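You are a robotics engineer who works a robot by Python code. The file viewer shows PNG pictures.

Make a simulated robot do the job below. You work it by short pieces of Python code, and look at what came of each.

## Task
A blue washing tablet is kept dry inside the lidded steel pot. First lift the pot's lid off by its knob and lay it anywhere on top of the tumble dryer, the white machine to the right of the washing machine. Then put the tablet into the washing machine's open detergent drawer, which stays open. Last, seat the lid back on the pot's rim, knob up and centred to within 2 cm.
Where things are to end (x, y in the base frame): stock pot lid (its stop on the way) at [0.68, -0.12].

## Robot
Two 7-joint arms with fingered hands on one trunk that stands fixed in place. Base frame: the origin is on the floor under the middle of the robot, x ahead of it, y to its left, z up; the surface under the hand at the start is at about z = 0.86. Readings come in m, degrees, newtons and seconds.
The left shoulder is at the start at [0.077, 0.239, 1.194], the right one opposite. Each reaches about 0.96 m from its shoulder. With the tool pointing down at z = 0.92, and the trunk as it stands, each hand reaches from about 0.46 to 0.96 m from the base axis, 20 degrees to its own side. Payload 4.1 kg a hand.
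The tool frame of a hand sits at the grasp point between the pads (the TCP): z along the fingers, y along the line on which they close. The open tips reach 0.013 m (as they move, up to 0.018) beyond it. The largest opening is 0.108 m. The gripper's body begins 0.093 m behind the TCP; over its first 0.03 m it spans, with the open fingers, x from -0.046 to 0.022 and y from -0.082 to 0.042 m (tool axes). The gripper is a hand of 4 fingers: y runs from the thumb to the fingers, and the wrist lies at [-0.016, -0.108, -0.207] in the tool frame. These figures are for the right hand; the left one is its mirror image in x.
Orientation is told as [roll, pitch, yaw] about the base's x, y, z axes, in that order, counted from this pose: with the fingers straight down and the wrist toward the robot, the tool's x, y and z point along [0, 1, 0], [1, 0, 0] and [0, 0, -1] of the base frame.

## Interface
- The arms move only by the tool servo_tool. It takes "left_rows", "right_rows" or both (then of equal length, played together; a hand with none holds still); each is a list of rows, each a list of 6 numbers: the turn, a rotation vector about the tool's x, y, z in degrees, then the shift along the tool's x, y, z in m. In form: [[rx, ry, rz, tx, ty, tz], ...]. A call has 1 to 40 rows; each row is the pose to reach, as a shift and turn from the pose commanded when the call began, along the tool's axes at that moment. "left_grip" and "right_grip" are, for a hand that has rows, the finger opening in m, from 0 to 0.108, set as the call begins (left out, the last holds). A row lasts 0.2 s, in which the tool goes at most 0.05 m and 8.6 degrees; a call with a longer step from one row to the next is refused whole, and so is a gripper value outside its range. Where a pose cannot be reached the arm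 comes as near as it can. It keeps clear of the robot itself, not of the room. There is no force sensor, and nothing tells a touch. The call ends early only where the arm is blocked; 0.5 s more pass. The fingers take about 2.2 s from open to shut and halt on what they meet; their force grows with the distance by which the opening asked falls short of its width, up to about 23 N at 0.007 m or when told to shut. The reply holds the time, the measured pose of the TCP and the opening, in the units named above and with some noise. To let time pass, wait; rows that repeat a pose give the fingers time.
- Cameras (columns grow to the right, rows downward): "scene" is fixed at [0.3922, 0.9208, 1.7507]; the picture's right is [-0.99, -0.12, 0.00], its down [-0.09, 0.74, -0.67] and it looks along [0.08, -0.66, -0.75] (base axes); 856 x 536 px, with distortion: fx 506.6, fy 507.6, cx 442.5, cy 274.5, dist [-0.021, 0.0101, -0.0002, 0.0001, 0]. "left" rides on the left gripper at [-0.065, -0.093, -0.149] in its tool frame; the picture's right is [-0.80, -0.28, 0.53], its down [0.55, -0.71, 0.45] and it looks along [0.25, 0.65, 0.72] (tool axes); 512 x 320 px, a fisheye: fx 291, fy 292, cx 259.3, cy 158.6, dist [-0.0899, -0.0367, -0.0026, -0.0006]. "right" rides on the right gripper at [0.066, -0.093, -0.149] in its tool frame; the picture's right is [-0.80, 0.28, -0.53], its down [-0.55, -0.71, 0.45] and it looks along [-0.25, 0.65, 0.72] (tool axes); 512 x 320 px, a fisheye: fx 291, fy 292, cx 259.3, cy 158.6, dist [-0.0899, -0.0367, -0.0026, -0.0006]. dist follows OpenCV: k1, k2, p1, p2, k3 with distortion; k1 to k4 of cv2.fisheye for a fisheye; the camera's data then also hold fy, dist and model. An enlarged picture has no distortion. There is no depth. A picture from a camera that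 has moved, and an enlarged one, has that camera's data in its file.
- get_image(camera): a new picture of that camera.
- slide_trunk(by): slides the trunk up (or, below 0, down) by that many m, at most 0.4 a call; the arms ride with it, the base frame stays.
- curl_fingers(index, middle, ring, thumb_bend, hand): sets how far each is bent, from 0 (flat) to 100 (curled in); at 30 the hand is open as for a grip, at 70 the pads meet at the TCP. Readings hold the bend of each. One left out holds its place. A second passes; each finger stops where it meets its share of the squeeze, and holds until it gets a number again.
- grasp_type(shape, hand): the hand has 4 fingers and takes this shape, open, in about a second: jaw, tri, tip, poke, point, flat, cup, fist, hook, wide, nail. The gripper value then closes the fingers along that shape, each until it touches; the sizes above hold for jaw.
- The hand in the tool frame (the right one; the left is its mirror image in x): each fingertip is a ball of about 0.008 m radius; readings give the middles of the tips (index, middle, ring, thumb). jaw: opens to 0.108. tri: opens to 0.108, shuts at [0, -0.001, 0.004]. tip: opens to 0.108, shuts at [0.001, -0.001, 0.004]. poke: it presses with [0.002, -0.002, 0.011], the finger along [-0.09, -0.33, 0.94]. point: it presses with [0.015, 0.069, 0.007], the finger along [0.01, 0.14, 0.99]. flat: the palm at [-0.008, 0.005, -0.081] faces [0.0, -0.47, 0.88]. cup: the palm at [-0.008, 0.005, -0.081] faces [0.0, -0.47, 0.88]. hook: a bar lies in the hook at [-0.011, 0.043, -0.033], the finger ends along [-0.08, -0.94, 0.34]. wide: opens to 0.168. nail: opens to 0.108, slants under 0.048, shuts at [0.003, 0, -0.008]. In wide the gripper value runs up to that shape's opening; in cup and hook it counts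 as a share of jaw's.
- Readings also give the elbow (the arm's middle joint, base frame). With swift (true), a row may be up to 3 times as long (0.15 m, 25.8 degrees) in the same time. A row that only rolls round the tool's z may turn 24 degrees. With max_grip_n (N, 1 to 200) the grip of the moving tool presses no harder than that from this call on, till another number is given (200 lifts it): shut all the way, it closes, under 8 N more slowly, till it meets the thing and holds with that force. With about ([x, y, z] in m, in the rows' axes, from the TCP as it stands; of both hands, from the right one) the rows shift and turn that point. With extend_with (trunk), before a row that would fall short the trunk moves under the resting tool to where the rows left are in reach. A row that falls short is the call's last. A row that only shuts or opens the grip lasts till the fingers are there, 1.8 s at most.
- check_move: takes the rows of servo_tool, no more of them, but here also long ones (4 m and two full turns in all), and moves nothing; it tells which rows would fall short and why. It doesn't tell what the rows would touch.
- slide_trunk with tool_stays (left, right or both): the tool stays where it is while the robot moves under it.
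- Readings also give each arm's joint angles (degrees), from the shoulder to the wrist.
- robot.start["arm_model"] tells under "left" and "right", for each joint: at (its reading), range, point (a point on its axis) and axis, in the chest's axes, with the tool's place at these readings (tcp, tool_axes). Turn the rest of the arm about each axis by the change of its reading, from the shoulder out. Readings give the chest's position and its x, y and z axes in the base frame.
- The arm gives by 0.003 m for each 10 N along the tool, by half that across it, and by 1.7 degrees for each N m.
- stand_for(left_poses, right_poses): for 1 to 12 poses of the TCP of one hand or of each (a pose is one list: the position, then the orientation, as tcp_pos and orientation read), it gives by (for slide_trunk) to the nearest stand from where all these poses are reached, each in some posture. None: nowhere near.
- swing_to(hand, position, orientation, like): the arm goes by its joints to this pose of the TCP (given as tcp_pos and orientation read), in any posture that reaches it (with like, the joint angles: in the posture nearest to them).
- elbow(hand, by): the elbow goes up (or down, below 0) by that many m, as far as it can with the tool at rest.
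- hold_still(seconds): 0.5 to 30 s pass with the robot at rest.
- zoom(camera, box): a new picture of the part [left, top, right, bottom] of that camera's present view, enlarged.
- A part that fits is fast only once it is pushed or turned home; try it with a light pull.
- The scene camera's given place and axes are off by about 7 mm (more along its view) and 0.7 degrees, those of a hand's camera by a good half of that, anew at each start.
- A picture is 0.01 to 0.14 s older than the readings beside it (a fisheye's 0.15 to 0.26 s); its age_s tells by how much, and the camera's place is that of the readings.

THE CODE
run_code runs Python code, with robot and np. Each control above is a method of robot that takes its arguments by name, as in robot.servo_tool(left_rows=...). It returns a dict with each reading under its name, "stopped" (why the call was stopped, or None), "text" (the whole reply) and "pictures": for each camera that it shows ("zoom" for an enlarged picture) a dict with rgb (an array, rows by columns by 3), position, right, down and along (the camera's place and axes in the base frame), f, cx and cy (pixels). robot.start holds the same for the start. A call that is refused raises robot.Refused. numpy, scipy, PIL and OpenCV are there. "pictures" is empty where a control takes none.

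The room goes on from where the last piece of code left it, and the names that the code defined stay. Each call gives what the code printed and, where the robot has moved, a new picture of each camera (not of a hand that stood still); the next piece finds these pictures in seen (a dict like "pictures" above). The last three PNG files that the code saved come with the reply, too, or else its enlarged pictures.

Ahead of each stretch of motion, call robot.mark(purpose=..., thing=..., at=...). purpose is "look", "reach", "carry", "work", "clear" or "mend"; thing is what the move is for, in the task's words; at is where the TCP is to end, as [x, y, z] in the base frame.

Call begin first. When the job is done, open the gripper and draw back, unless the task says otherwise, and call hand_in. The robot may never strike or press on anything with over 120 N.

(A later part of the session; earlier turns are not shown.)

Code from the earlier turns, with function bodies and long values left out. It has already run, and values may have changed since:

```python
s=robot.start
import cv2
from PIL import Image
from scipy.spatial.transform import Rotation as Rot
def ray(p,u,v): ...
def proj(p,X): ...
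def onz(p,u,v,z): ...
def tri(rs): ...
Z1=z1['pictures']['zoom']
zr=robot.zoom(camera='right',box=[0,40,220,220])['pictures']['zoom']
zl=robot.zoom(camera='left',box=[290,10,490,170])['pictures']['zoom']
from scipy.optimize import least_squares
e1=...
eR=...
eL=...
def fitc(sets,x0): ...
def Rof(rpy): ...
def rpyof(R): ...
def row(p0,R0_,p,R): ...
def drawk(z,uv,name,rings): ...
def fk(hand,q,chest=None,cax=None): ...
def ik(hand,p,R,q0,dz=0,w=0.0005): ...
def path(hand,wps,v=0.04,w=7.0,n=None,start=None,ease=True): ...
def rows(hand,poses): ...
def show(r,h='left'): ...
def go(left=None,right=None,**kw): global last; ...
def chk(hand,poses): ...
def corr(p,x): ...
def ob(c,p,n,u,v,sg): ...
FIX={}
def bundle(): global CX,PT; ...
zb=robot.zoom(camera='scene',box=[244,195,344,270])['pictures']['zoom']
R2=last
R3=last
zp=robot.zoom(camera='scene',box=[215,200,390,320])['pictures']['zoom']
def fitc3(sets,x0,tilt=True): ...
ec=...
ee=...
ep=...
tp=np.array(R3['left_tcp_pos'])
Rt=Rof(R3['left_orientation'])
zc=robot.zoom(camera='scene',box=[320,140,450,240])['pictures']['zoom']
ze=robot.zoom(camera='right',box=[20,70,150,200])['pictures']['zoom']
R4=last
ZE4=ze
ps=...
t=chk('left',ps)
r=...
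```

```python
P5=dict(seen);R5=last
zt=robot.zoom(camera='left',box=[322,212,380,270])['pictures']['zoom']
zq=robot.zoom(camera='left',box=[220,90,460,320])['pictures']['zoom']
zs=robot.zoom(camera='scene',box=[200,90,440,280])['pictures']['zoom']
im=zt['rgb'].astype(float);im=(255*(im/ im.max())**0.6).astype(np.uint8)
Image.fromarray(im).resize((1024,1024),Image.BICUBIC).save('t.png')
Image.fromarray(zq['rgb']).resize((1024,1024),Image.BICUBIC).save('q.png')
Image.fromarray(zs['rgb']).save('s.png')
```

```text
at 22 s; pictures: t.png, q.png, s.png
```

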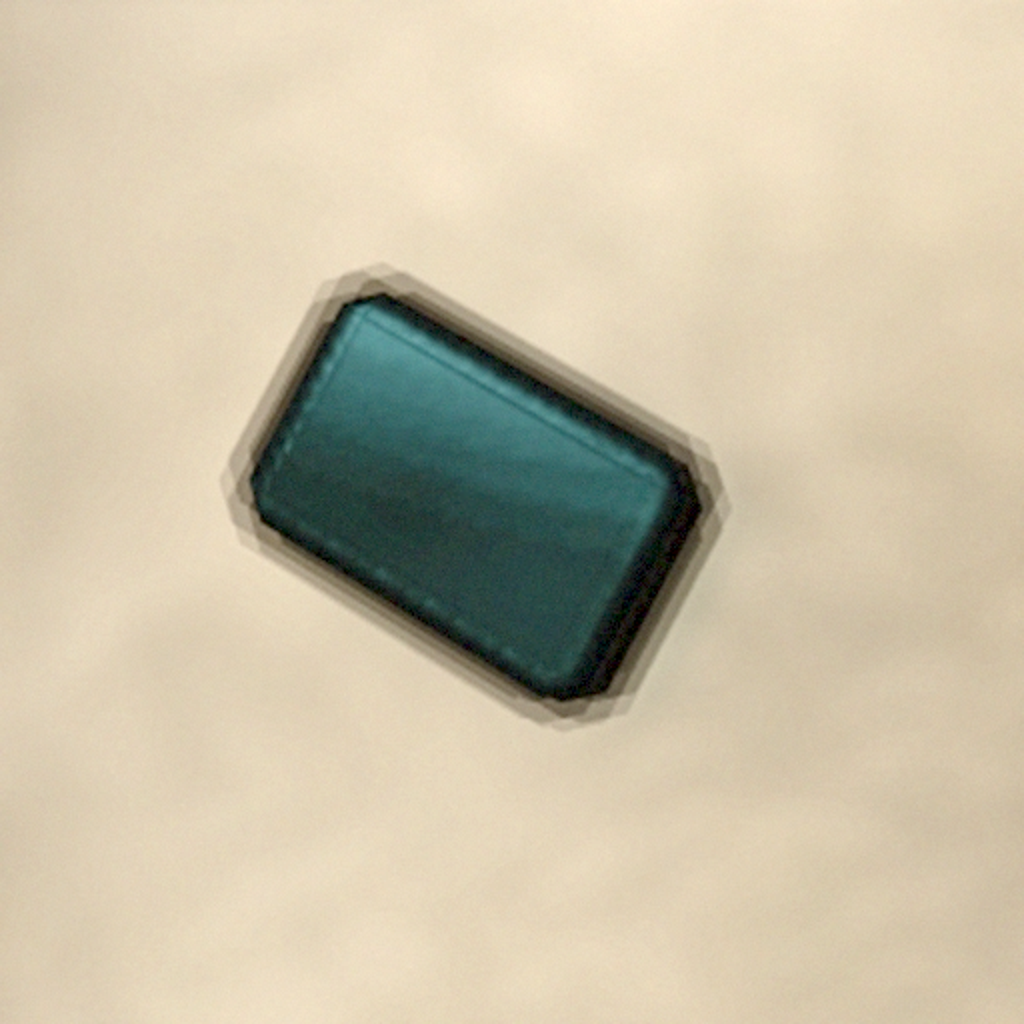

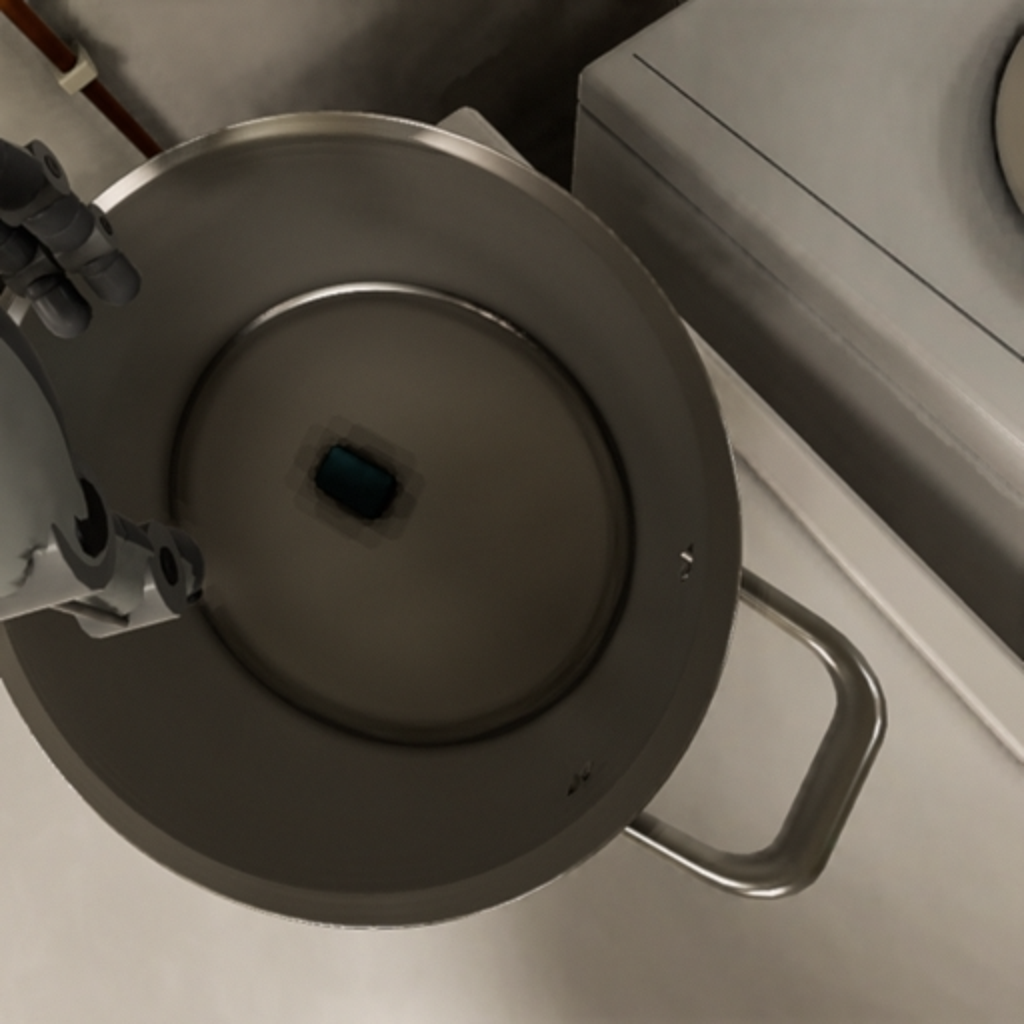

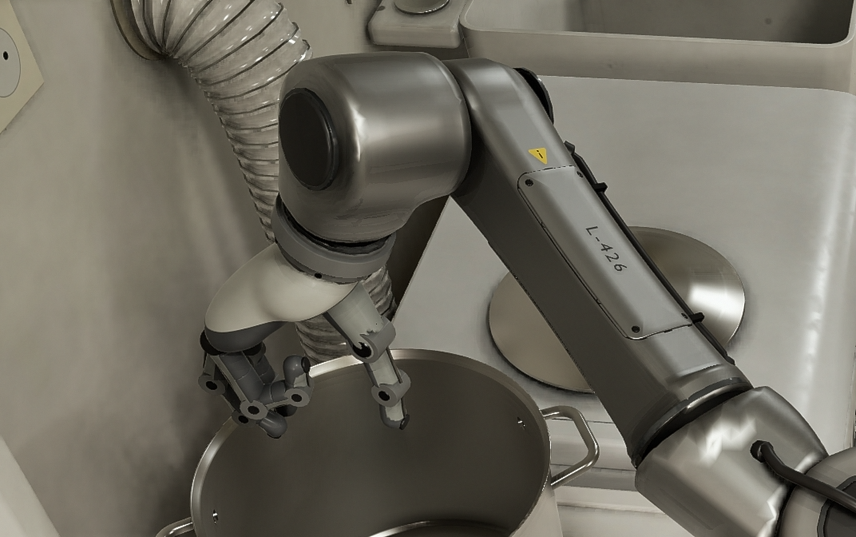

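```python
Q=corr(zq,CX['l']);T=corr(zt,CX['l'])
h=lambda L:[((u+.5)/2-.5,(v+.5)/2-.5) for u,v in L]
rim=h([(100,197),(160,153),(240,122),(330,111),(430,124),(530,168),(620,242),(690,335),(730,440),(742,550),(725,670),(680,765),(620,835),(520,900),(390,929),(270,912),(160,860),(60,770),(10,695)])
ZP=corr(zp,CX['s'])
print('rim',fitc3([(Q,rim),(ZP,ep)],[.755,.278,1.05,.12],False))
inner=h([(240,147),(330,136),(430,148),(600,810),(500,868),(390,892),(270,876),(160,825),(70,740),(690,420),(710,560)])
for z in (1.04,1.043):
    P=np.array([onz(Q,u,v,z) for u,v in inner]);o=least_squares(lambda x:np.hypot(P[:,0]-x[0],P[:,1]-x[1])-x[2],[.75,.27,.11]);print('inner',z,o.x,o.fun.std())
fl=h([(172,470),(195,385),(250,320),(320,287),(380,282),(460,297),(540,345),(605,430),(633,520),(625,610),(580,683),(510,730),(430,745),(350,733),(280,697),(220,635)])
fls=[(298,445),(330,408),(380,375),(450,346),(520,331),(580,333),(635,347)]
print('floor',fitc3([(Q,fl),(ZP,fls)],[.755,.278,.87,.11],False))
for z in (0.86,.865,0.87,.875):
    P=np.array([onz(Q,u,v,z) for u,v in fl]);o=least_squares(lambda x:np.hypot(P[:,0]-x[0],P[:,1]-x[1])-x[2],[.75,.27,.11]);print('floor',z,o.x,o.fun.std())
tc=h([(362,296),(680,472),(568,700),(250,497)])
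for z in (0.875,0.88):
    C=np.array([onz(T,u,v,z) for u,v in tc]);print(z,C.round(4),C.mean(0))
    for i in range(4):
        d=C[(i+1)%4]-C[i];print(np.linalg.norm(d).round(4),np.degrees(np.arctan2(d[1],d[0])).round(1))
print(T['position'],ray(T,235,245)[1])
```

```text
rim (array([0.7569, 0.2759, 1.0474, 0.1218, 0.    , 0.    ]), np.float64(0.00097))
inner 1.04 [0.75739581 0.27638192 0.1168329 ] 0.0005459782939192991
inner 1.043 [0.75657183 0.27568437 0.11534721] 0.0005390354250558933
floor (array([0.7585, 0.2763, 0.8638, 0.1161, 0.    , 0.    ]), np.float64(0.00145))
floor 0.86 [0.75997884 0.27710934 0.11737315] 0.0008420801038276396
floor 0.865 [0.75916883 0.27644115 0.11596213] 0.0008319569082403014
floor 0.87 [0.75835882 0.27577297 0.11455111] 0.000821833712652981
floor 0.875 [0.7575488  0.27510478 0.1131401 ] 0.0008117105170656413
0.875 [[0.7831 0.2781 0.875 ]
 [0.7551 0.2602 0.875 ]
 [0.7419 0.2803 0.875 ]
 [0.7713 0.2979 0.875 ]] [0.7628582  0.27912366 0.875     ]
0.0333 -147.5
0.024 123.1
0.0342 30.9
0.023 -59.3
0.88 [[0.782  0.2774 0.88  ]
 [0.7543 0.2597 0.88  ]
 [0.7413 0.2796 0.88  ]
 [0.7704 0.2969 0.88  ]] [0.76198197 0.27840535 0.88      ]
0.0328 -147.5
0.0237 123.1
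0.0338 30.9
0.0227 -59.3
[0.69259932 0.22152748 1.27591615] [ 0.16959269  0.13842778 -0.97574385]
at 22 s; pictures: none, as the robot has not moved
```

```python
def toolpose(r,h='left'): return np.array(r[h+'_tcp_pos']),Rof(r[h+'_orientation'])
cr=np.array([-.80,-.28,.53]);cd=np.array([.55,-.71,.45]);ca=np.array([.25,.65,.72]);c0=np.array([-.065,-.093,-.149])
def cambox(a,b,d0,d1): return np.array([c0+i*a*cr+j*b*cd+k*ca for i in(-1,1) for j in (-1,1) for k in (d0,d1)])
fa=np.array([0,-.607,-.795]);f0=np.array([.016,-.076,-.163]);fu=np.array([1.,0,0]);fv=np.cross(fa,fu)
def ring(t,r,n=40):
    a=np.linspace(0,2*np.pi,n);return f0+t*fa+r*(np.outer(np.cos(a),fu)+np.outer(np.sin(a),fv))
def overlay(z,cam,r,sc=2):
    tp,Rt=toolpose(r);p=corr(z,CX[cam]);im=cv2.resize(z['rgb'],None,fx=sc,fy=sc,interpolation=cv2.INTER_CUBIC)
    im=(255*(im/255.)**0.7).astype(np.uint8)
    pp=lambda X:((proj(p,tp+X@Rt.T)+.5)*sc).astype(int)
    b=pp(cambox(.021,.021,0,-.023))
    for i in range(8):
        for k in (1,2,4):
            if i&k==0: cv2.line(im,tuple(map(int,b[i])),tuple(map(int,b[i|k])),(255,0,0),1)
    for t,rr,col in ((-.03,.04,(0,255,0)),(-.015,.04,(0,255,255)),(0,.04,(255,255,0))):
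        for q in pp(ring(t,rr)): cv2.circle(im,tuple(map(int,q)),1,col,-1)
    for q in pp(np.array(r['left_fingertips'])): cv2.circle(im,tuple(map(int,q)),2,(255,0,255),-1)
    return im
Image.fromarray(overlay(ZE4,'r',R4)).save('a.png')
Image.fromarray(overlay(zs,'s',R5)[:950,300:1400]).save('b.png')
print(proj(corr(P5['right'],CX['r']),[[.7,.25,1.25]]))
zx=robot.zoom(camera='right',box=[30,0,80,50])['pictures']['zoom']
Image.fromarray(overlay(zx,'r',R5)).save('c.png')
```

```text
[[ 53.5647544  -17.37836554]]
at 22 s; pictures: a.png, b.png, c.png
```

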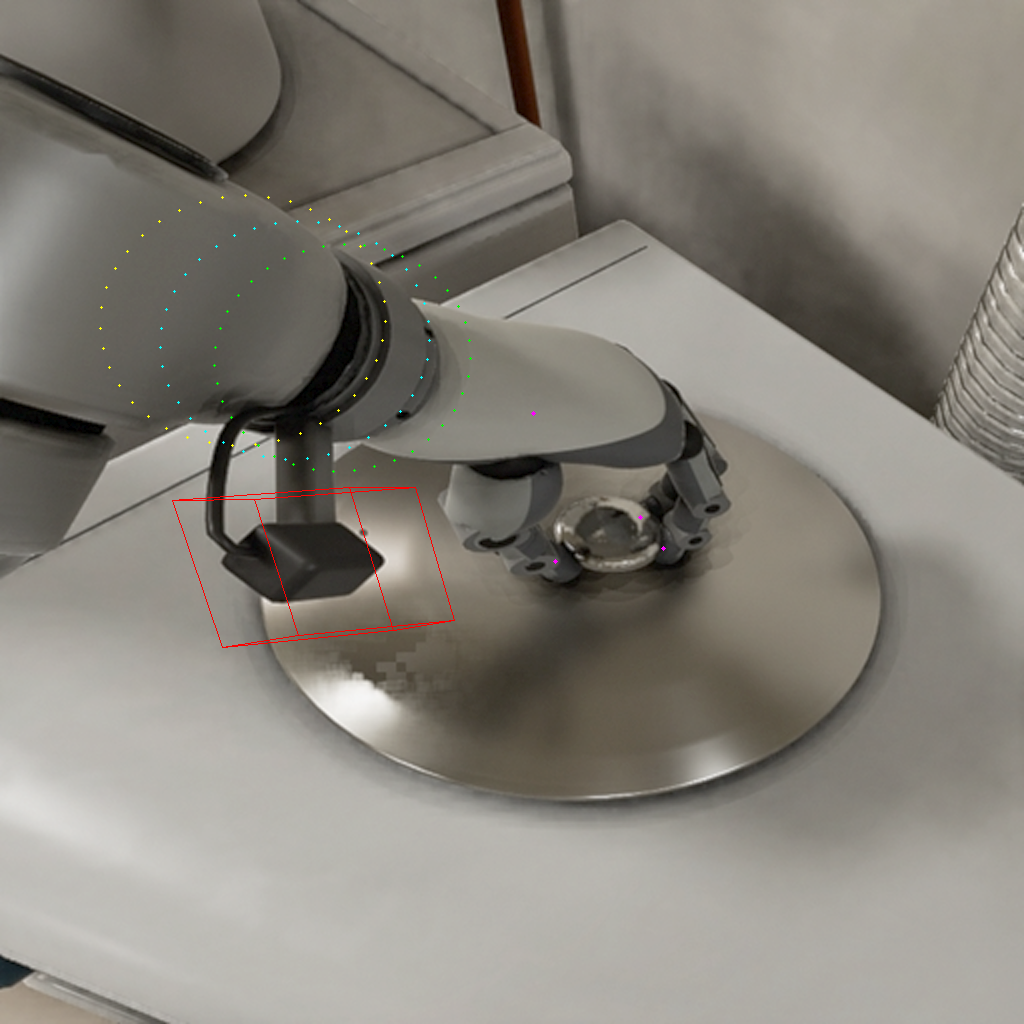

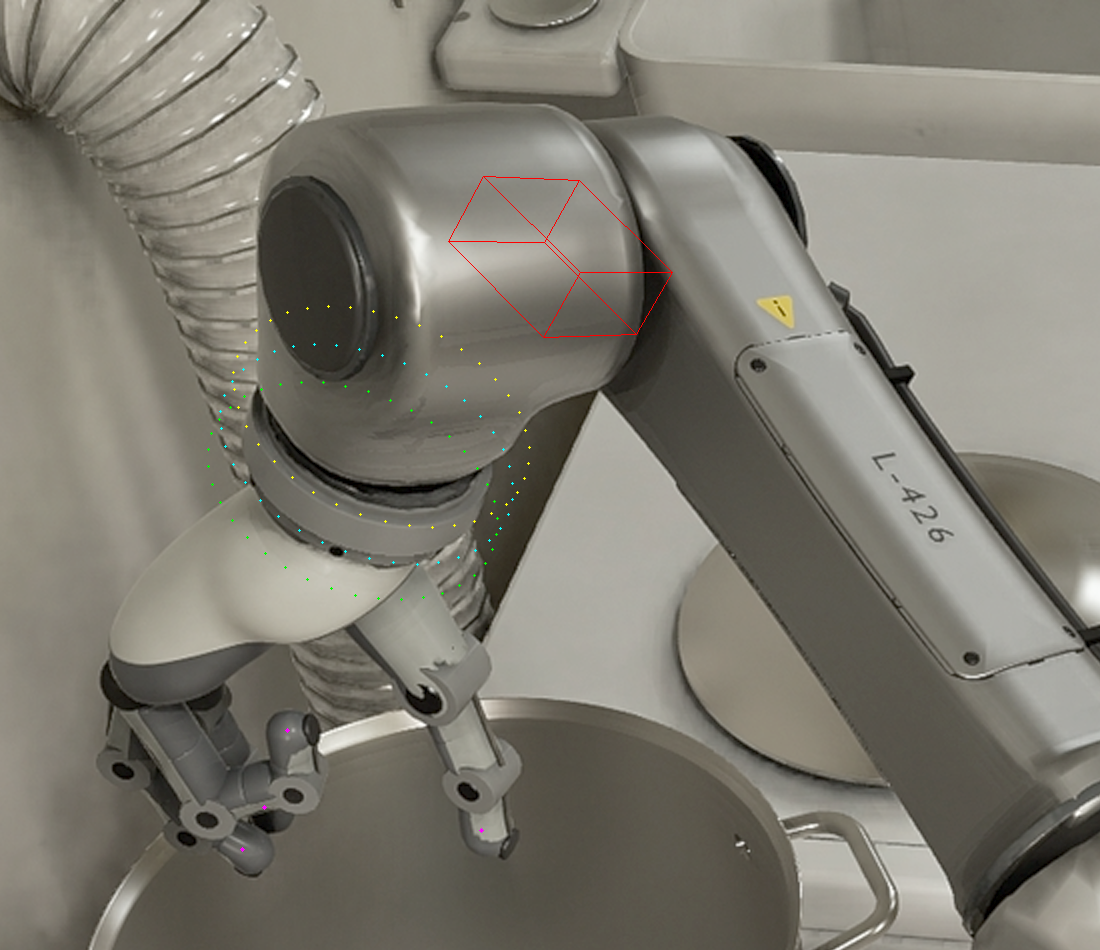

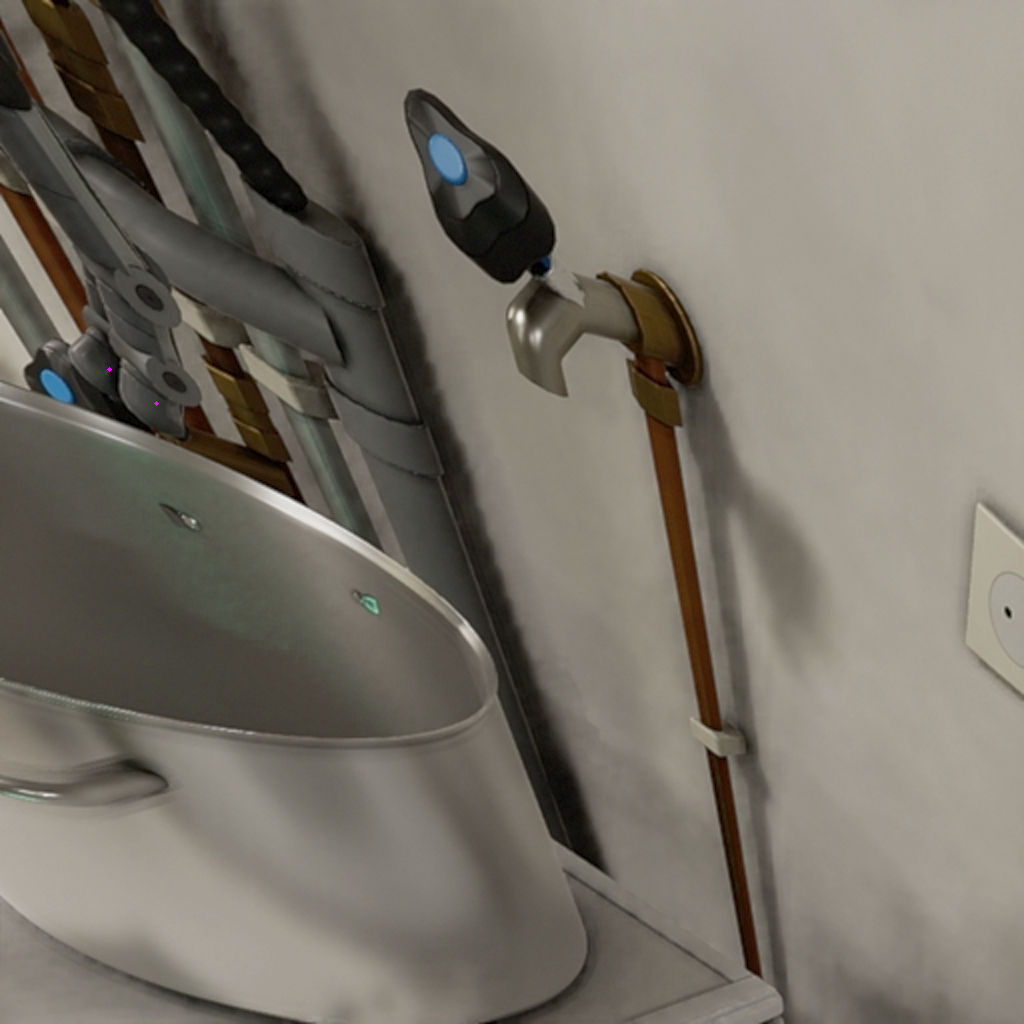

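```python
def onx(z,cam,r,u,v,x):
    tp,Rt=toolpose(r);o,d=ray(corr(z,CX[cam]),u,v);o=Rt.T@(o-tp);d=Rt.T@d;return (o+d*(x-o[0])/d[0])
f=lambda u,v:((u+300)/2,v/2)
for n,uv,x in (('mPIP',(122,771),.018),('mDIP',(186,840),.017),('rPIP',(206,819),.036),('rDIP',(293,795),.035),('tMCP',(426,702),.018),('tIP',(469,792),.014)):
    print(n,onx(zs,'s',R5,*f(*uv),x).round(4))
print(R5['left_fingertips'],R5['left_bend'])
for n,uv,x in (('mPIP',(194,239),.018),('mDIP',(272,322),.017),('rPIP',(292,296),.036),('rDIP',(388,251),.035),('tMCP',(531,182),.018),('tIP',(522,283),.012)):
    print(n,onx(zb,'s',R2,*uv,x).round(4))
print(R2['left_fingertips'],R2['left_bend'])
PC=np.array([.757,.276]);RIM=1.049
def Rtilt(yaw,th,ph): # pitch about tool x (wrist over the TCP), then roll about tool y (camera inward)
    return Rof([0,0,yaw])@Rot.from_euler('x',th,degrees=True).as_matrix()@Rot.from_euler('y',-ph,degrees=True).as_matrix()
print(rpyof(Rtilt(0,10,0)),Rtilt(0,0,10)@c0,Rtilt(0,0,0)@c0)
def clear(P):
    r=np.hypot(P[:,0]-PC[0],P[:,1]-PC[1]);dz=np.maximum(P[:,2]-RIM,0)
    dr=np.where(r<.115,.115-r,np.where(r>.122,r-.122,0))
    return np.where((dz==0)&(r>.115)&(r<.16),.115-r,np.hypot(dr,dz)).min()
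FL=np.vstack([ring(t,.036) for t in np.arange(-.02,.056,.005)])
CB=cambox(.014,.014,.002,-.026);CB=np.vstack([CB,(CB[::2]+CB[1::2])/2])
HB=np.array([[x,y,z] for x in(-.025,.051) for y,z in ((.045,-.11),(.07,-.06),(.06,-.02),(-.07,0),(-.075,-.06),(-.082,-.11))])
q5=np.array(R5['left_joint angles'])
def armpts(q,dz=0):
    ch=np.array(s['chest position'])+[0,0,dz]
    t,Rt,J=fk('left',q,ch);w=t+Rt@np.array([.016,-.108,-.207])
    a5=J[5]-J[4];a5/=np.linalg.norm(a5);a7=Rt@fa;a6=np.cross(a5,a7);a6/=np.linalg.norm(a6)
    return w,a5,a6,J
w,a5,a6,J=armpts(q5,R5['chest position'][2]-s['chest position'][2]);print(w,a5,a6)
print(proj(corr(zs,CX['s']),[w,w+.05*a6,w-.05*a6,w-.08*a6,w+.08*a6,J[4]])*2-[300,0])
```

```text
mPIP [ 0.018   0.061  -0.0387]
mDIP [ 0.017   0.0535 -0.0077]
rPIP [ 0.036   0.0272 -0.0339]
rDIP [ 0.035  -0.0049 -0.0419]
tMCP [ 0.018  -0.0506 -0.0624]
tIP [ 0.014  -0.0484 -0.0222]
[[-0.0099, 0.0412, 0.0032], [0.0093, 0.042, 0.0041], [0.0268, -0.0077, -0.0609], [0.0041, -0.04, 0.0028]] [46.0, 46.0, 95.0, 45.0]
mPIP [ 0.018   0.0498 -0.037 ]
mDIP [ 0.017   0.0376 -0.0084]
rPIP [ 0.036   0.0177 -0.0377]
rDIP [ 0.035  -0.0107 -0.0547]
tMCP [ 0.018  -0.0435 -0.0651]
tIP [ 0.012  -0.0306 -0.0245]
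[[-0.0099, 0.0226, 0.0043], [0.0099, 0.0234, 0.0048], [0.0273, -0.0045, -0.071], [0.0006, -0.0192, 0.0023]] [59.0, 59.0, 100.0, 61.0]
[ 0. 10.  0.] [-0.093      -0.03813893  0.15802349] [-0.093 -0.065  0.149]
[0.67986788 0.30582719 1.33519866] [ 0.78519926 -0.42766319  0.4478463 ] [-0.37084868 -0.90393741 -0.21299863]
[[ 455.12348164  263.97371668]
 [ 580.64457787  209.61116968]
 [ 316.59885868  323.96802481]
 [ 226.3748276   363.0435928 ]
 [ 650.45637283  179.37603712]
 [1115.50188696  879.81419155]]
at 22 s; pictures: none, as the robot has not moved
```

```python
def cyl(c,a,r,ts,n=24):
    u=np.cross(a,[0,0,1.]);u/=np.linalg.norm(u);v=np.cross(a,u);an=np.linspace(0,2*np.pi,n)
    return np.vstack([c+t*a+r*(np.outer(np.cos(an),u)+np.outer(np.sin(an),v)) for t in ts])
def clr(q,dz=0):
    ch=np.array(s['chest position'])+[0,0,dz]
    t,Rt,J=fk('left',q,ch);w,a5,a6,J=armpts(q,dz)
    W=cyl(w,a6,.043,np.linspace(-.05,.095,12))
    e=w+.07*a6;b=J[4]+.02*a6;ax=(e-b);L=np.linalg.norm(ax);F=cyl(b,ax/L,.042,np.linspace(0,L,25))
    return dict(fl=clear(t+FL@Rt.T),cam=clear(t+CB@Rt.T),hb=clear(t+HB@Rt.T),wr=clear(W),fa=clear(F),elb=J[3][2])
TAB=np.array([.762,.2785,.872])
for dz in (0,.08):
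  for th,ph in ((8,4),(10,0),(10,4),(12,0),(12,4),(15,0),(15,3)):
    R=Rtilt(-58.3,th,ph);p=TAB-R@np.array([0,-.017,0.000])
    q=q5
    for pp,RR in path('left',[(p+[0,0,.15],R),(p,R)],v=.08,w=20): q,e,a=ik('left',pp,RR,q,dz)
    print(dz,th,ph,q.round(),round(e,4),{k:round(float(v),3) for k,v in clr(q,dz).items()})
R=Rtilt(-58.3,12,3);p=TAB-R@np.array([0,-.017,0.000])
print(chk('left',path('left',[(p+[0,0,.15],R),(p,R)])))
```

```text
0 8 4 [ 60.  39. -41.  60.  82. -75. -35.] 0.0 {'fl': 0.02, 'cam': 0.013, 'hb': 0.003, 'wr': -0.001, 'fa': 0.015, 'elb': 1.085}
0 10 0 [ 60.  40. -44.  65.  79. -73. -32.] 0.0 {'fl': 0.033, 'cam': 0.011, 'hb': 0.003, 'wr': 0.007, 'fa': 0.013, 'elb': 1.084}
0 10 4 [ 61.  38. -42.  59.  81. -76. -34.] 0.0 {'fl': 0.026, 'cam': 0.018, 'hb': 0.001, 'wr': 0.005, 'fa': 0.015, 'elb': 1.089}
0 12 0 [ 61.  39. -45.  63.  78. -74. -32.] 0.0 {'fl': 0.04, 'cam': 0.015, 'hb': 0.002, 'wr': 0.014, 'fa': 0.014, 'elb': 1.088}
0 12 4 [ 62.  37. -43.  57.  81. -77. -34.] 0.0 {'fl': 0.032, 'cam': 0.023, 'hb': 0.0, 'wr': 0.012, 'fa': 0.016, 'elb': 1.092}
0 15 0 [ 62.  38. -46.  61.  77. -76. -31.] 0.0 {'fl': 0.049, 'cam': 0.021, 'hb': 0.0, 'wr': 0.025, 'fa': 0.014, 'elb': 1.093}
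0 15 3 [ 63.  37. -45.  57.  79. -78. -33.] 0.0 {'fl': 0.042, 'cam': 0.028, 'hb': -0.001, 'wr': 0.022, 'fa': 0.016, 'elb': 1.096}
0.08 8 4 [ 58.  34. -43.  50.  82. -68. -42.] 0.0 {'fl': 0.02, 'cam': 0.013, 'hb': 0.003, 'wr': 0.001, 'fa': 0.033, 'elb': 1.138}
0.08 10 0 [ 57.  35. -46.  56.  79. -66. -38.] 0.0 {'fl': 0.033, 'cam': 0.011, 'hb': 0.003, 'wr': 0.009, 'fa': 0.03, 'elb': 1.135}
0.08 10 4 [ 59.  33. -45.  49.  82. -69. -41.] 0.0 {'fl': 0.026, 'cam': 0.018, 'hb': 0.001, 'wr': 0.006, 'fa': 0.034, 'elb': 1.142}
0.08 12 0 [ 58.  35. -48.  55.  78. -67. -37.] 0.0 {'fl': 0.04, 'cam': 0.015, 'hb': 0.002, 'wr': 0.016, 'fa': 0.031, 'elb': 1.139}
0.08 12 4 [ 60.  32. -46.  47.  81. -70. -41.] 0.0 {'fl': 0.032, 'cam': 0.023, 'hb': 0.0, 'wr': 0.011, 'fa': 0.036, 'elb': 1.145}
0.08 15 0 [ 60.  33. -49.  53.  77. -69. -37.] 0.0 {'fl': 0.049, 'cam': 0.021, 'hb': 0.0, 'wr': 0.027, 'fa': 0.032, 'elb': 1.143}
0.08 15 3 [ 61.  31. -48.  47.  79. -71. -40.] 0.0 {'fl': 0.042, 'cam': 0.028, 'hb': -0.001, 'wr': 0.02, 'fa': 0.036, 'elb': 1.149}
every row is in reach
left fingertips at the last pose, as now bent (base frame): [[0.782, 0.225, 0.858], [0.798, 0.235, 0.857], [0.798, 0.276, 0.929], [0.752, 0.3, 0.875]]
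at 22 s; pictures: scene
```

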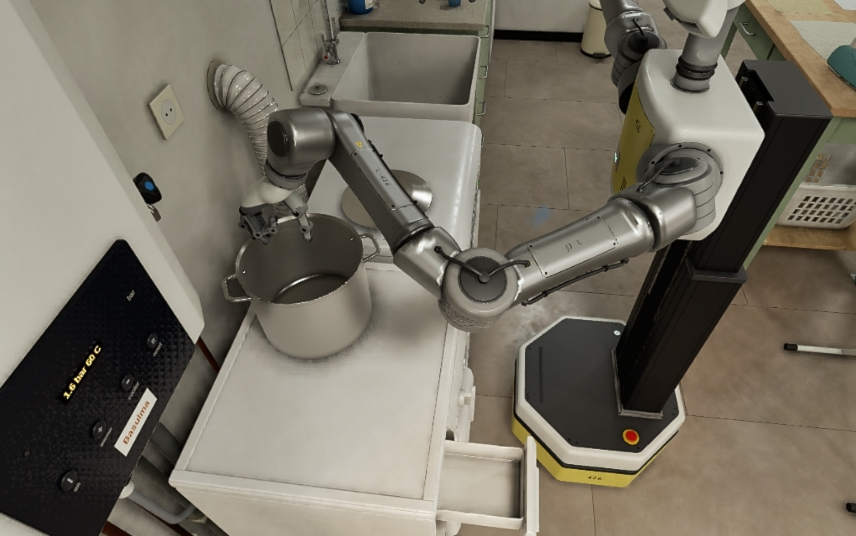

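```python
robot.mark(purpose='reach',thing="blue washing tablet",at=[0.77,0.265,0.868])
r=robot.curl_fingers(index=75,middle=75,thumb_bend=34,hand='left');show(r);last=r;R6=r
zf=robot.zoom(camera='scene',box=[232,175,332,255])['pictures']['zoom']
```

```text
t 23.2 stopped None {'left_tcp_pos': [0.7645, 0.2879, 1.1131], 'left_orientation': [0.0, 7.9, 0.1], 'left_opening': 0.0484, 'left_shape': 'fingers', 'left_bend': [72.0, 72.0, 95.0, 34.0], 'left_fingertips': [[-0.008, 0.0045, -0.001], [0.0105, 0.0072, -0.0013], [0.0268, -0.0077, -0.0609], [0.0068, -0.0557, 0.003]], 'left_joint angles': [71.2, 52.7, -42.9, 87.0, 63.3, -90.5, 41.6], 'left_elbow': [0.4035, 0.4547, 1.1934], 'chest position': [0.005, -0.001, 1.1983]}
at 23 s; pictures: scene, left, 071_zoom.png
```

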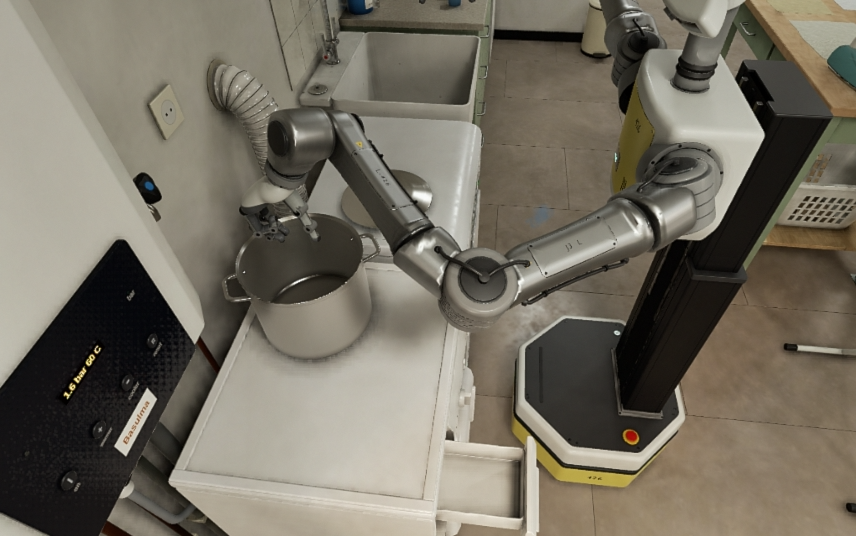

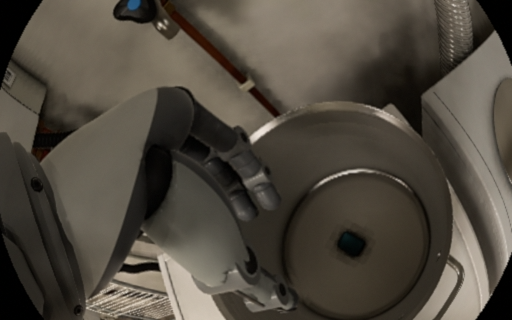

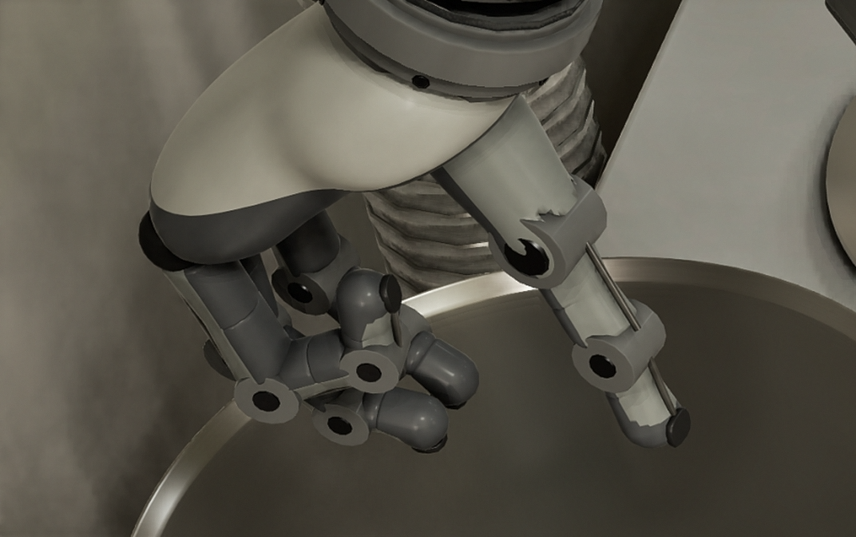

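```python
r=robot.get_image(camera='left');print(r['text'])
for n,uv,x in (('mDIP',(339,425),.018),('iPIP',(298,293),0.0)):
    print(n,onx(zf,'s',R6,*uv,x).round(4))
print(onx(zf,'s',R6,422,420,.0105),onx(zf,'s',R6,452,378,-.008))
```

```text
taken
mDIP [ 0.018   0.0241 -0.008 ]
iPIP [ 0.      0.0294 -0.0393]
[ 0.0105      0.00507711 -0.00215971] [-0.008       0.00356471 -0.00035462]
at 23 s; pictures: none, as the robot has not moved
```

```python
HB=np.array([[x,y,z] for x in(-.022,.040) for y,z in ((.04,-.11),(.055,-.08),(.052,-.035),(.03,0),(-.066,0.005),(-.07,-.06),(-.082,-.11))])
RG=Rtilt(-58.3,12.5,2)
pg=np.array([.762,.2785,.873])-RG@np.array([.001,.004-.008-.004-.013,0.0])
print(pg,rpyof(RG))
ps=path('left',[(pg+[0,0.004,.16],Rtilt(-48,12,2)),(pg+[0,0,.10],RG),(pg+[0,0,.05],RG)],v=0.028,w=7)
q=q5;mins=[]
for p,R in ps:
    q,e,a=ik('left',p,R,q,0.005);c=clr(q,0.005);mins.append(min(c[k] for k in('fl','cam','hb','wr','fa')))
print(np.round(mins,3),c)
t=chk('left',ps);print(len(ps),t)
if 'every row' in t and min(mins)>0.012:
    r=go(left=ps)
```

```text
[0.77192701 0.26052491 0.86848884] [ -2.   12.5 -58.3]
[0.075 0.074 0.071 0.066 0.059 0.049 0.034 0.026 0.018 0.012 0.012 0.012
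 0.012] {'fl': np.float64(0.05561112913818527), 'cam': np.float64(0.044113397311292706), 'hb': np.float64(0.01179314592458365), 'wr': np.float64(0.049752748440587184), 'fa': np.float64(0.05630347412485665), 'elb': np.float64(1.1182858345521476)}
13 every row is in reach
left fingertips at the last pose, as now bent (base frame): [[0.767, 0.251, 0.92], [0.783, 0.259, 0.92], [0.798, 0.271, 0.979], [0.748, 0.31, 0.93]]
at 23 s; pictures: scene
```

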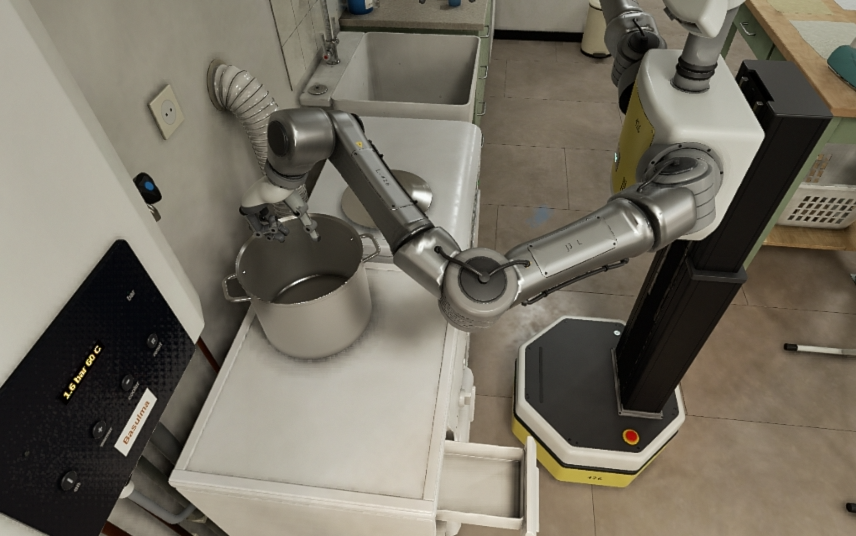

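```python
kn=[onx(zf,'s',R6,u,v,x) for u,v,x in ((150,190,.025),(140,235,.028),(204,358,.01))];print(np.round(kn,4))
HB=np.array([[x,y,z] for x in(-.022,.040) for y,z in ((.035,-.11),(max(kn[0][1],kn[1][1])+.003,-.085),(.047,-.035),(.03,0),(-.066,0.005),(-.07,-.06),(-.082,-.11))])
print(clr(q,0.005))
if clr(q,0.005)['hb']>0.012: r=go(left=ps)
```

```text
[[ 0.025   0.0351 -0.0954]
 [ 0.028   0.0422 -0.0837]
 [ 0.01    0.0587 -0.0262]]
{'fl': np.float64(0.05561112913818527), 'cam': np.float64(0.044113397311292706), 'hb': np.float64(0.019150036589709166), 'wr': np.float64(0.049752748440587184), 'fa': np.float64(0.05630347412485665), 'elb': np.float64(1.1182858345521476)}
t 26.1 stopped None {'left_tcp_pos': [0.7722, 0.2603, 0.9205], 'left_orientation': [-2.1, 12.6, -58.5], 'left_opening': 0.0391, 'left_shape': 'fingers', 'left_bend': [75.0, 75.0, 95.0, 37.0], 'left_fingertips': [[-0.0063, -0.0042, -0.0035], [0.0099, -0.003, -0.0064], [0.0268, -0.0077, -0.0609], [0.0075, -0.0563, 0.0026]], 'left_joint angles': [63.8, 41.1, -44.3, 65.3, 81.4, -78.7, -28.6], 'left_elbow': [0.4194, 0.4076, 1.1164], "left joints allow a turn about the tool's z of": [20.0, -150.0], 'chest position': [0.0045, -0.0008, 1.1999]}
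 err [ 0.0003 -0.0002  0.002 ]
at 26 s; pictures: scene, left
```

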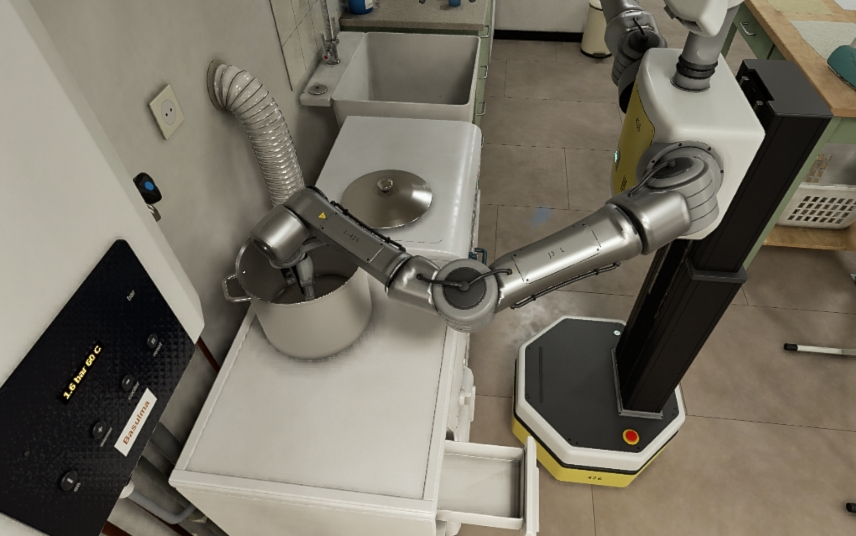

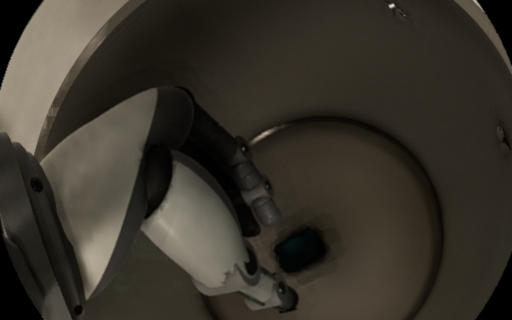

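```python
P7=dict(seen);R7=last
zu=robot.zoom(camera='left',box=[230,180,360,315])['pictures']['zoom']
zv=robot.zoom(camera='scene',box=[215,170,445,340])['pictures']['zoom']
def bright(z,g=.55,sc=2):
    im=z['rgb'].astype(float);im=(255*np.clip(im/np.percentile(im,99.5),0,1)**g).astype(np.uint8)
    return cv2.resize(im,None,fx=sc,fy=sc,interpolation=cv2.INTER_CUBIC)
im=bright(zu);U=corr(zu,CX['l'])
tp,Rt=toolpose(R7)
for q_ in (proj(U,tp+np.array(R7['left_fingertips'])@Rt.T)+.5)*2: cv2.circle(im,tuple(map(int,q_)),3,(255,0,255),-1)
ti=h([(365,312),(657,478),(560,680),(270,490)])
for z_,col in ((.872,(255,0,0)),(.878,(0,255,0)),(.884,(255,255,0))):
    for q_ in (proj(U,[onz(T,u,v,z_) for u,v in ti])+.5)*2: cv2.circle(im,tuple(map(int,q_)),2,col,-1)
Image.fromarray(im).save('u.png');Image.fromarray(zv['rgb']).save('v.png')
q7=np.array(R7['left_joint angles']);print(fk('left',q7,R7['chest position'])[0])
for dz in (0.007,0.087):
    q,e,a=ik('left',pg+[-.004,-.002,0.004],RG,q7,dz);print(q.round(),clr(q,dz))
```

```text
[0.76764387 0.25750758 0.92331388]
[ 61.  38. -46.  62.  80. -75. -31.] {'fl': np.float64(0.04463520094353576), 'cam': np.float64(0.01919440685738363), 'hb': np.float64(0.02163343624489393), 'wr': np.float64(0.020591819774838652), 'fa': np.float64(0.01984513113281435), 'elb': np.float64(1.0973028285254844)}
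[ 59.  33. -47.  52.  79. -68. -38.] {'fl': np.float64(0.04463534550332101), 'cam': np.float64(0.01919409535930447), 'hb': np.float64(0.021633632497740085), 'wr': np.float64(0.022620736367629225), 'fa': np.float64(0.037059175705191086), 'elb': np.float64(1.1462898585480685)}
at 26 s; pictures: u.png, v.png
```

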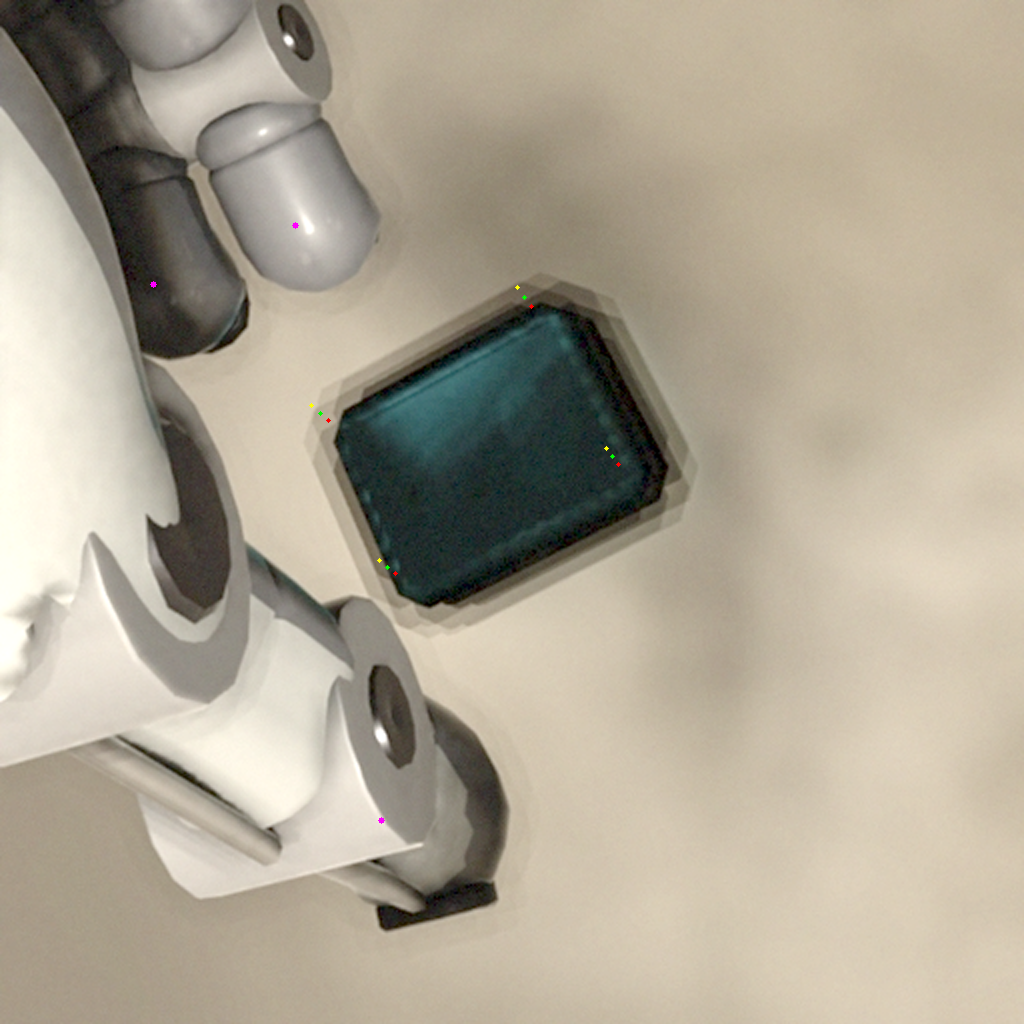

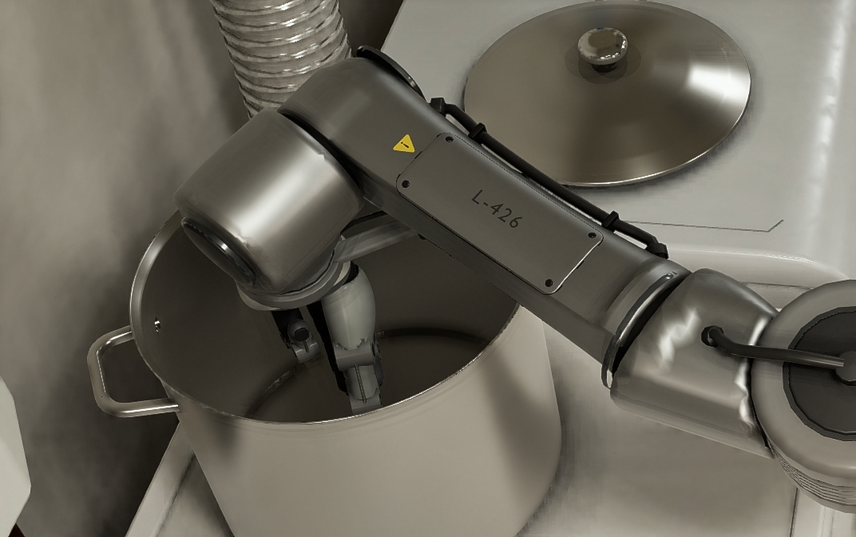

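```python
zw=robot.zoom(camera='left',box=[190,100,460,320])['pictures']['zoom']
Image.fromarray(bright(zw,.6)).save('w.png')
ft=tp+np.array(R7['left_fingertips'])@Rt.T
FIX['i7']=ft[0];FIX['m7']=ft[1];FIX['t7']=ft[3]
ob('l',zu,'i7',*h([(311,222)])[0],4);ob('l',zu,'m7',*h([(178,288)])[0],5);ob('l',zu,'t7',*h([(425,803)])[0],6)
for n,a_,b_ in zip('ABCD',[(365,312),(657,478),(560,680),(270,490)],[(548,318),(628,478),(408,588),(347,428)]): pass
# corners matched by projection
U=corr(zu,CX['l']);T=corr(zt,CX['l'])
obsU=h([(550,316),(632,478),(408,590),(348,424)])
for i,(u,v) in enumerate(ti):
    p_=proj(U,onz(T,u,v,.875))[0];j=int(np.argmin([np.hypot(*(p_-o_)) for o_ in np.array(obsU)]))
    ob('l',zt,'T%d'%i,u,v,4);ob('l',zu,'T%d'%i,*obsU[j],2.5)
bundle()
```

```text
s [-0.0021  0.0011  0.0036] [ 0.28 -0.34  0.36]
l [-0.0027 -0.0018 -0.0036] [-0.09 -0.27 -0.01]
r [-0.0012 -0.0007 -0.0068] [ 0.06 -0.15 -0.09]
T0 [0.7823 0.2803 0.8705]
T1 [0.7562 0.2643 0.869 ]
T2 [0.7444 0.2826 0.8699]
T3 [0.7723 0.2989 0.8697]
dBL [0.8973 0.0507 0.857 ]
dBR [ 0.8967 -0.5364  0.8602]
knob [0.7539 0.2798 1.1057]
sock [1.0869 0.0335 1.1952]
valve [0.9799 0.2983 1.2134]
wBL [0.9155 0.6603 0.8563]
wFL [0.4493 0.6552 0.8588]
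[('l', 't7', [-1.9, 0.6])]
at 26 s; pictures: w.png
```

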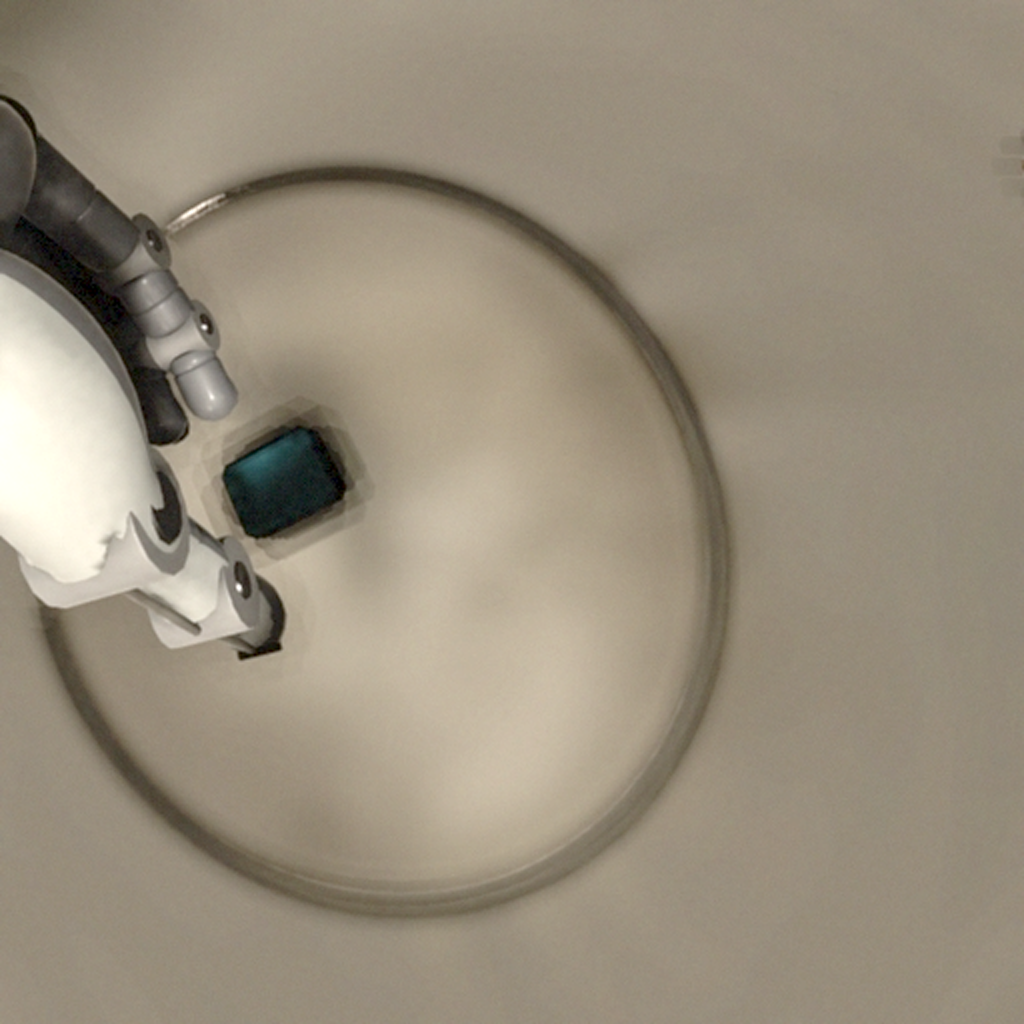

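```python
from scipy.ndimage import map_coordinates,gaussian_filter
W=corr(zw,CX['l']);Q=corr(zq,CX['l'])
def prof(p,c,z,angs,rs):
    g=gaussian_filter(p['rgb'].astype(float).mean(2),.7);out=[]
    for a in angs:
        uv=proj(p,np.c_[c[0]+rs*np.cos(a),c[1]+rs*np.sin(a),np.full(len(rs),z)])
        v=map_coordinates(g,[uv[:,1],uv[:,0]],order=1);out.append(v/np.median(v))
    return np.array(out)
angs=np.radians(np.arange(0,360,3));rs=np.linspace(.095,.135,161)
A=[prof(p,[.7585,.278],.863,angs,rs) for p in (Q,W)]
Image.fromarray(cv2.resize((np.clip(np.hstack(A)*170,0,255)).astype(np.uint8),None,fx=3,fy=5)).save('p.png')
# tablet silhouettes
def sil(p,thr):
    g=gaussian_filter(p['rgb'][...,0].astype(float),.8);m=(g<thr*np.median(g)).astype(np.uint8)
    n,lab=cv2.connectedComponents(m);uv=proj(p,[.764,.2815,.87])[0];m=(lab==lab[int(uv[1]),int(uv[0])]).astype(np.uint8)
    c=max(cv2.findContours(m,cv2.RETR_EXTERNAL,cv2.CHAIN_APPROX_NONE)[0],key=len)[:,0].astype(float);return c
T=corr(zt,CX['l']);U=corr(zu,CX['l'])
sT=sil(T,.33);sU=sil(U,.33)
def boxpts(x):
    cx,cy,z0,yaw,L,Wd,H,c=x;P=[]
    for i in(-1,1):
        for j in(-1,1):
            for k in(-1,1):
                P+=[[i*L/2,j*(Wd/2-c),k*(H/2-c)],[i*(L/2-c),j*Wd/2,k*(H/2-c)],[i*(L/2-c),j*(Wd/2-c),k*H/2]]
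    return np.array(P)@Rot.from_euler('z',yaw).as_matrix().T+[cx,cy,z0+H/2]
an=np.radians(np.arange(0,360,5));D=np.c_[np.cos(an),np.sin(an)]
def res(x):
    r=[]
    for p,c,off in ((T,sT,x[8:10]),(U,sU,[0,0])):
        P=boxpts(x[:8])+[off[0],off[1],0]
        r+=list(((proj(p,P)@D.T).max(0)-(c@D.T).max(0)-.5)/3)
    return np.r_[r,x[8:10]/.001]
o=least_squares(res,[.764,.2815,.86,.55,.036,.026,.013,.002,0,0],x_scale=.001);print(o.x.round(4),np.degrees(o.x[3]),o.fun.std());TB=o.x
```

```text
[ 7.608e-01  2.808e-01  8.647e-01  5.522e-01  3.830e-02  2.770e-02
  1.290e-02  3.700e-03  1.600e-03 -3.000e-04] 31.637457340278697 0.5094833357512986
at 26 s; pictures: p.png
```

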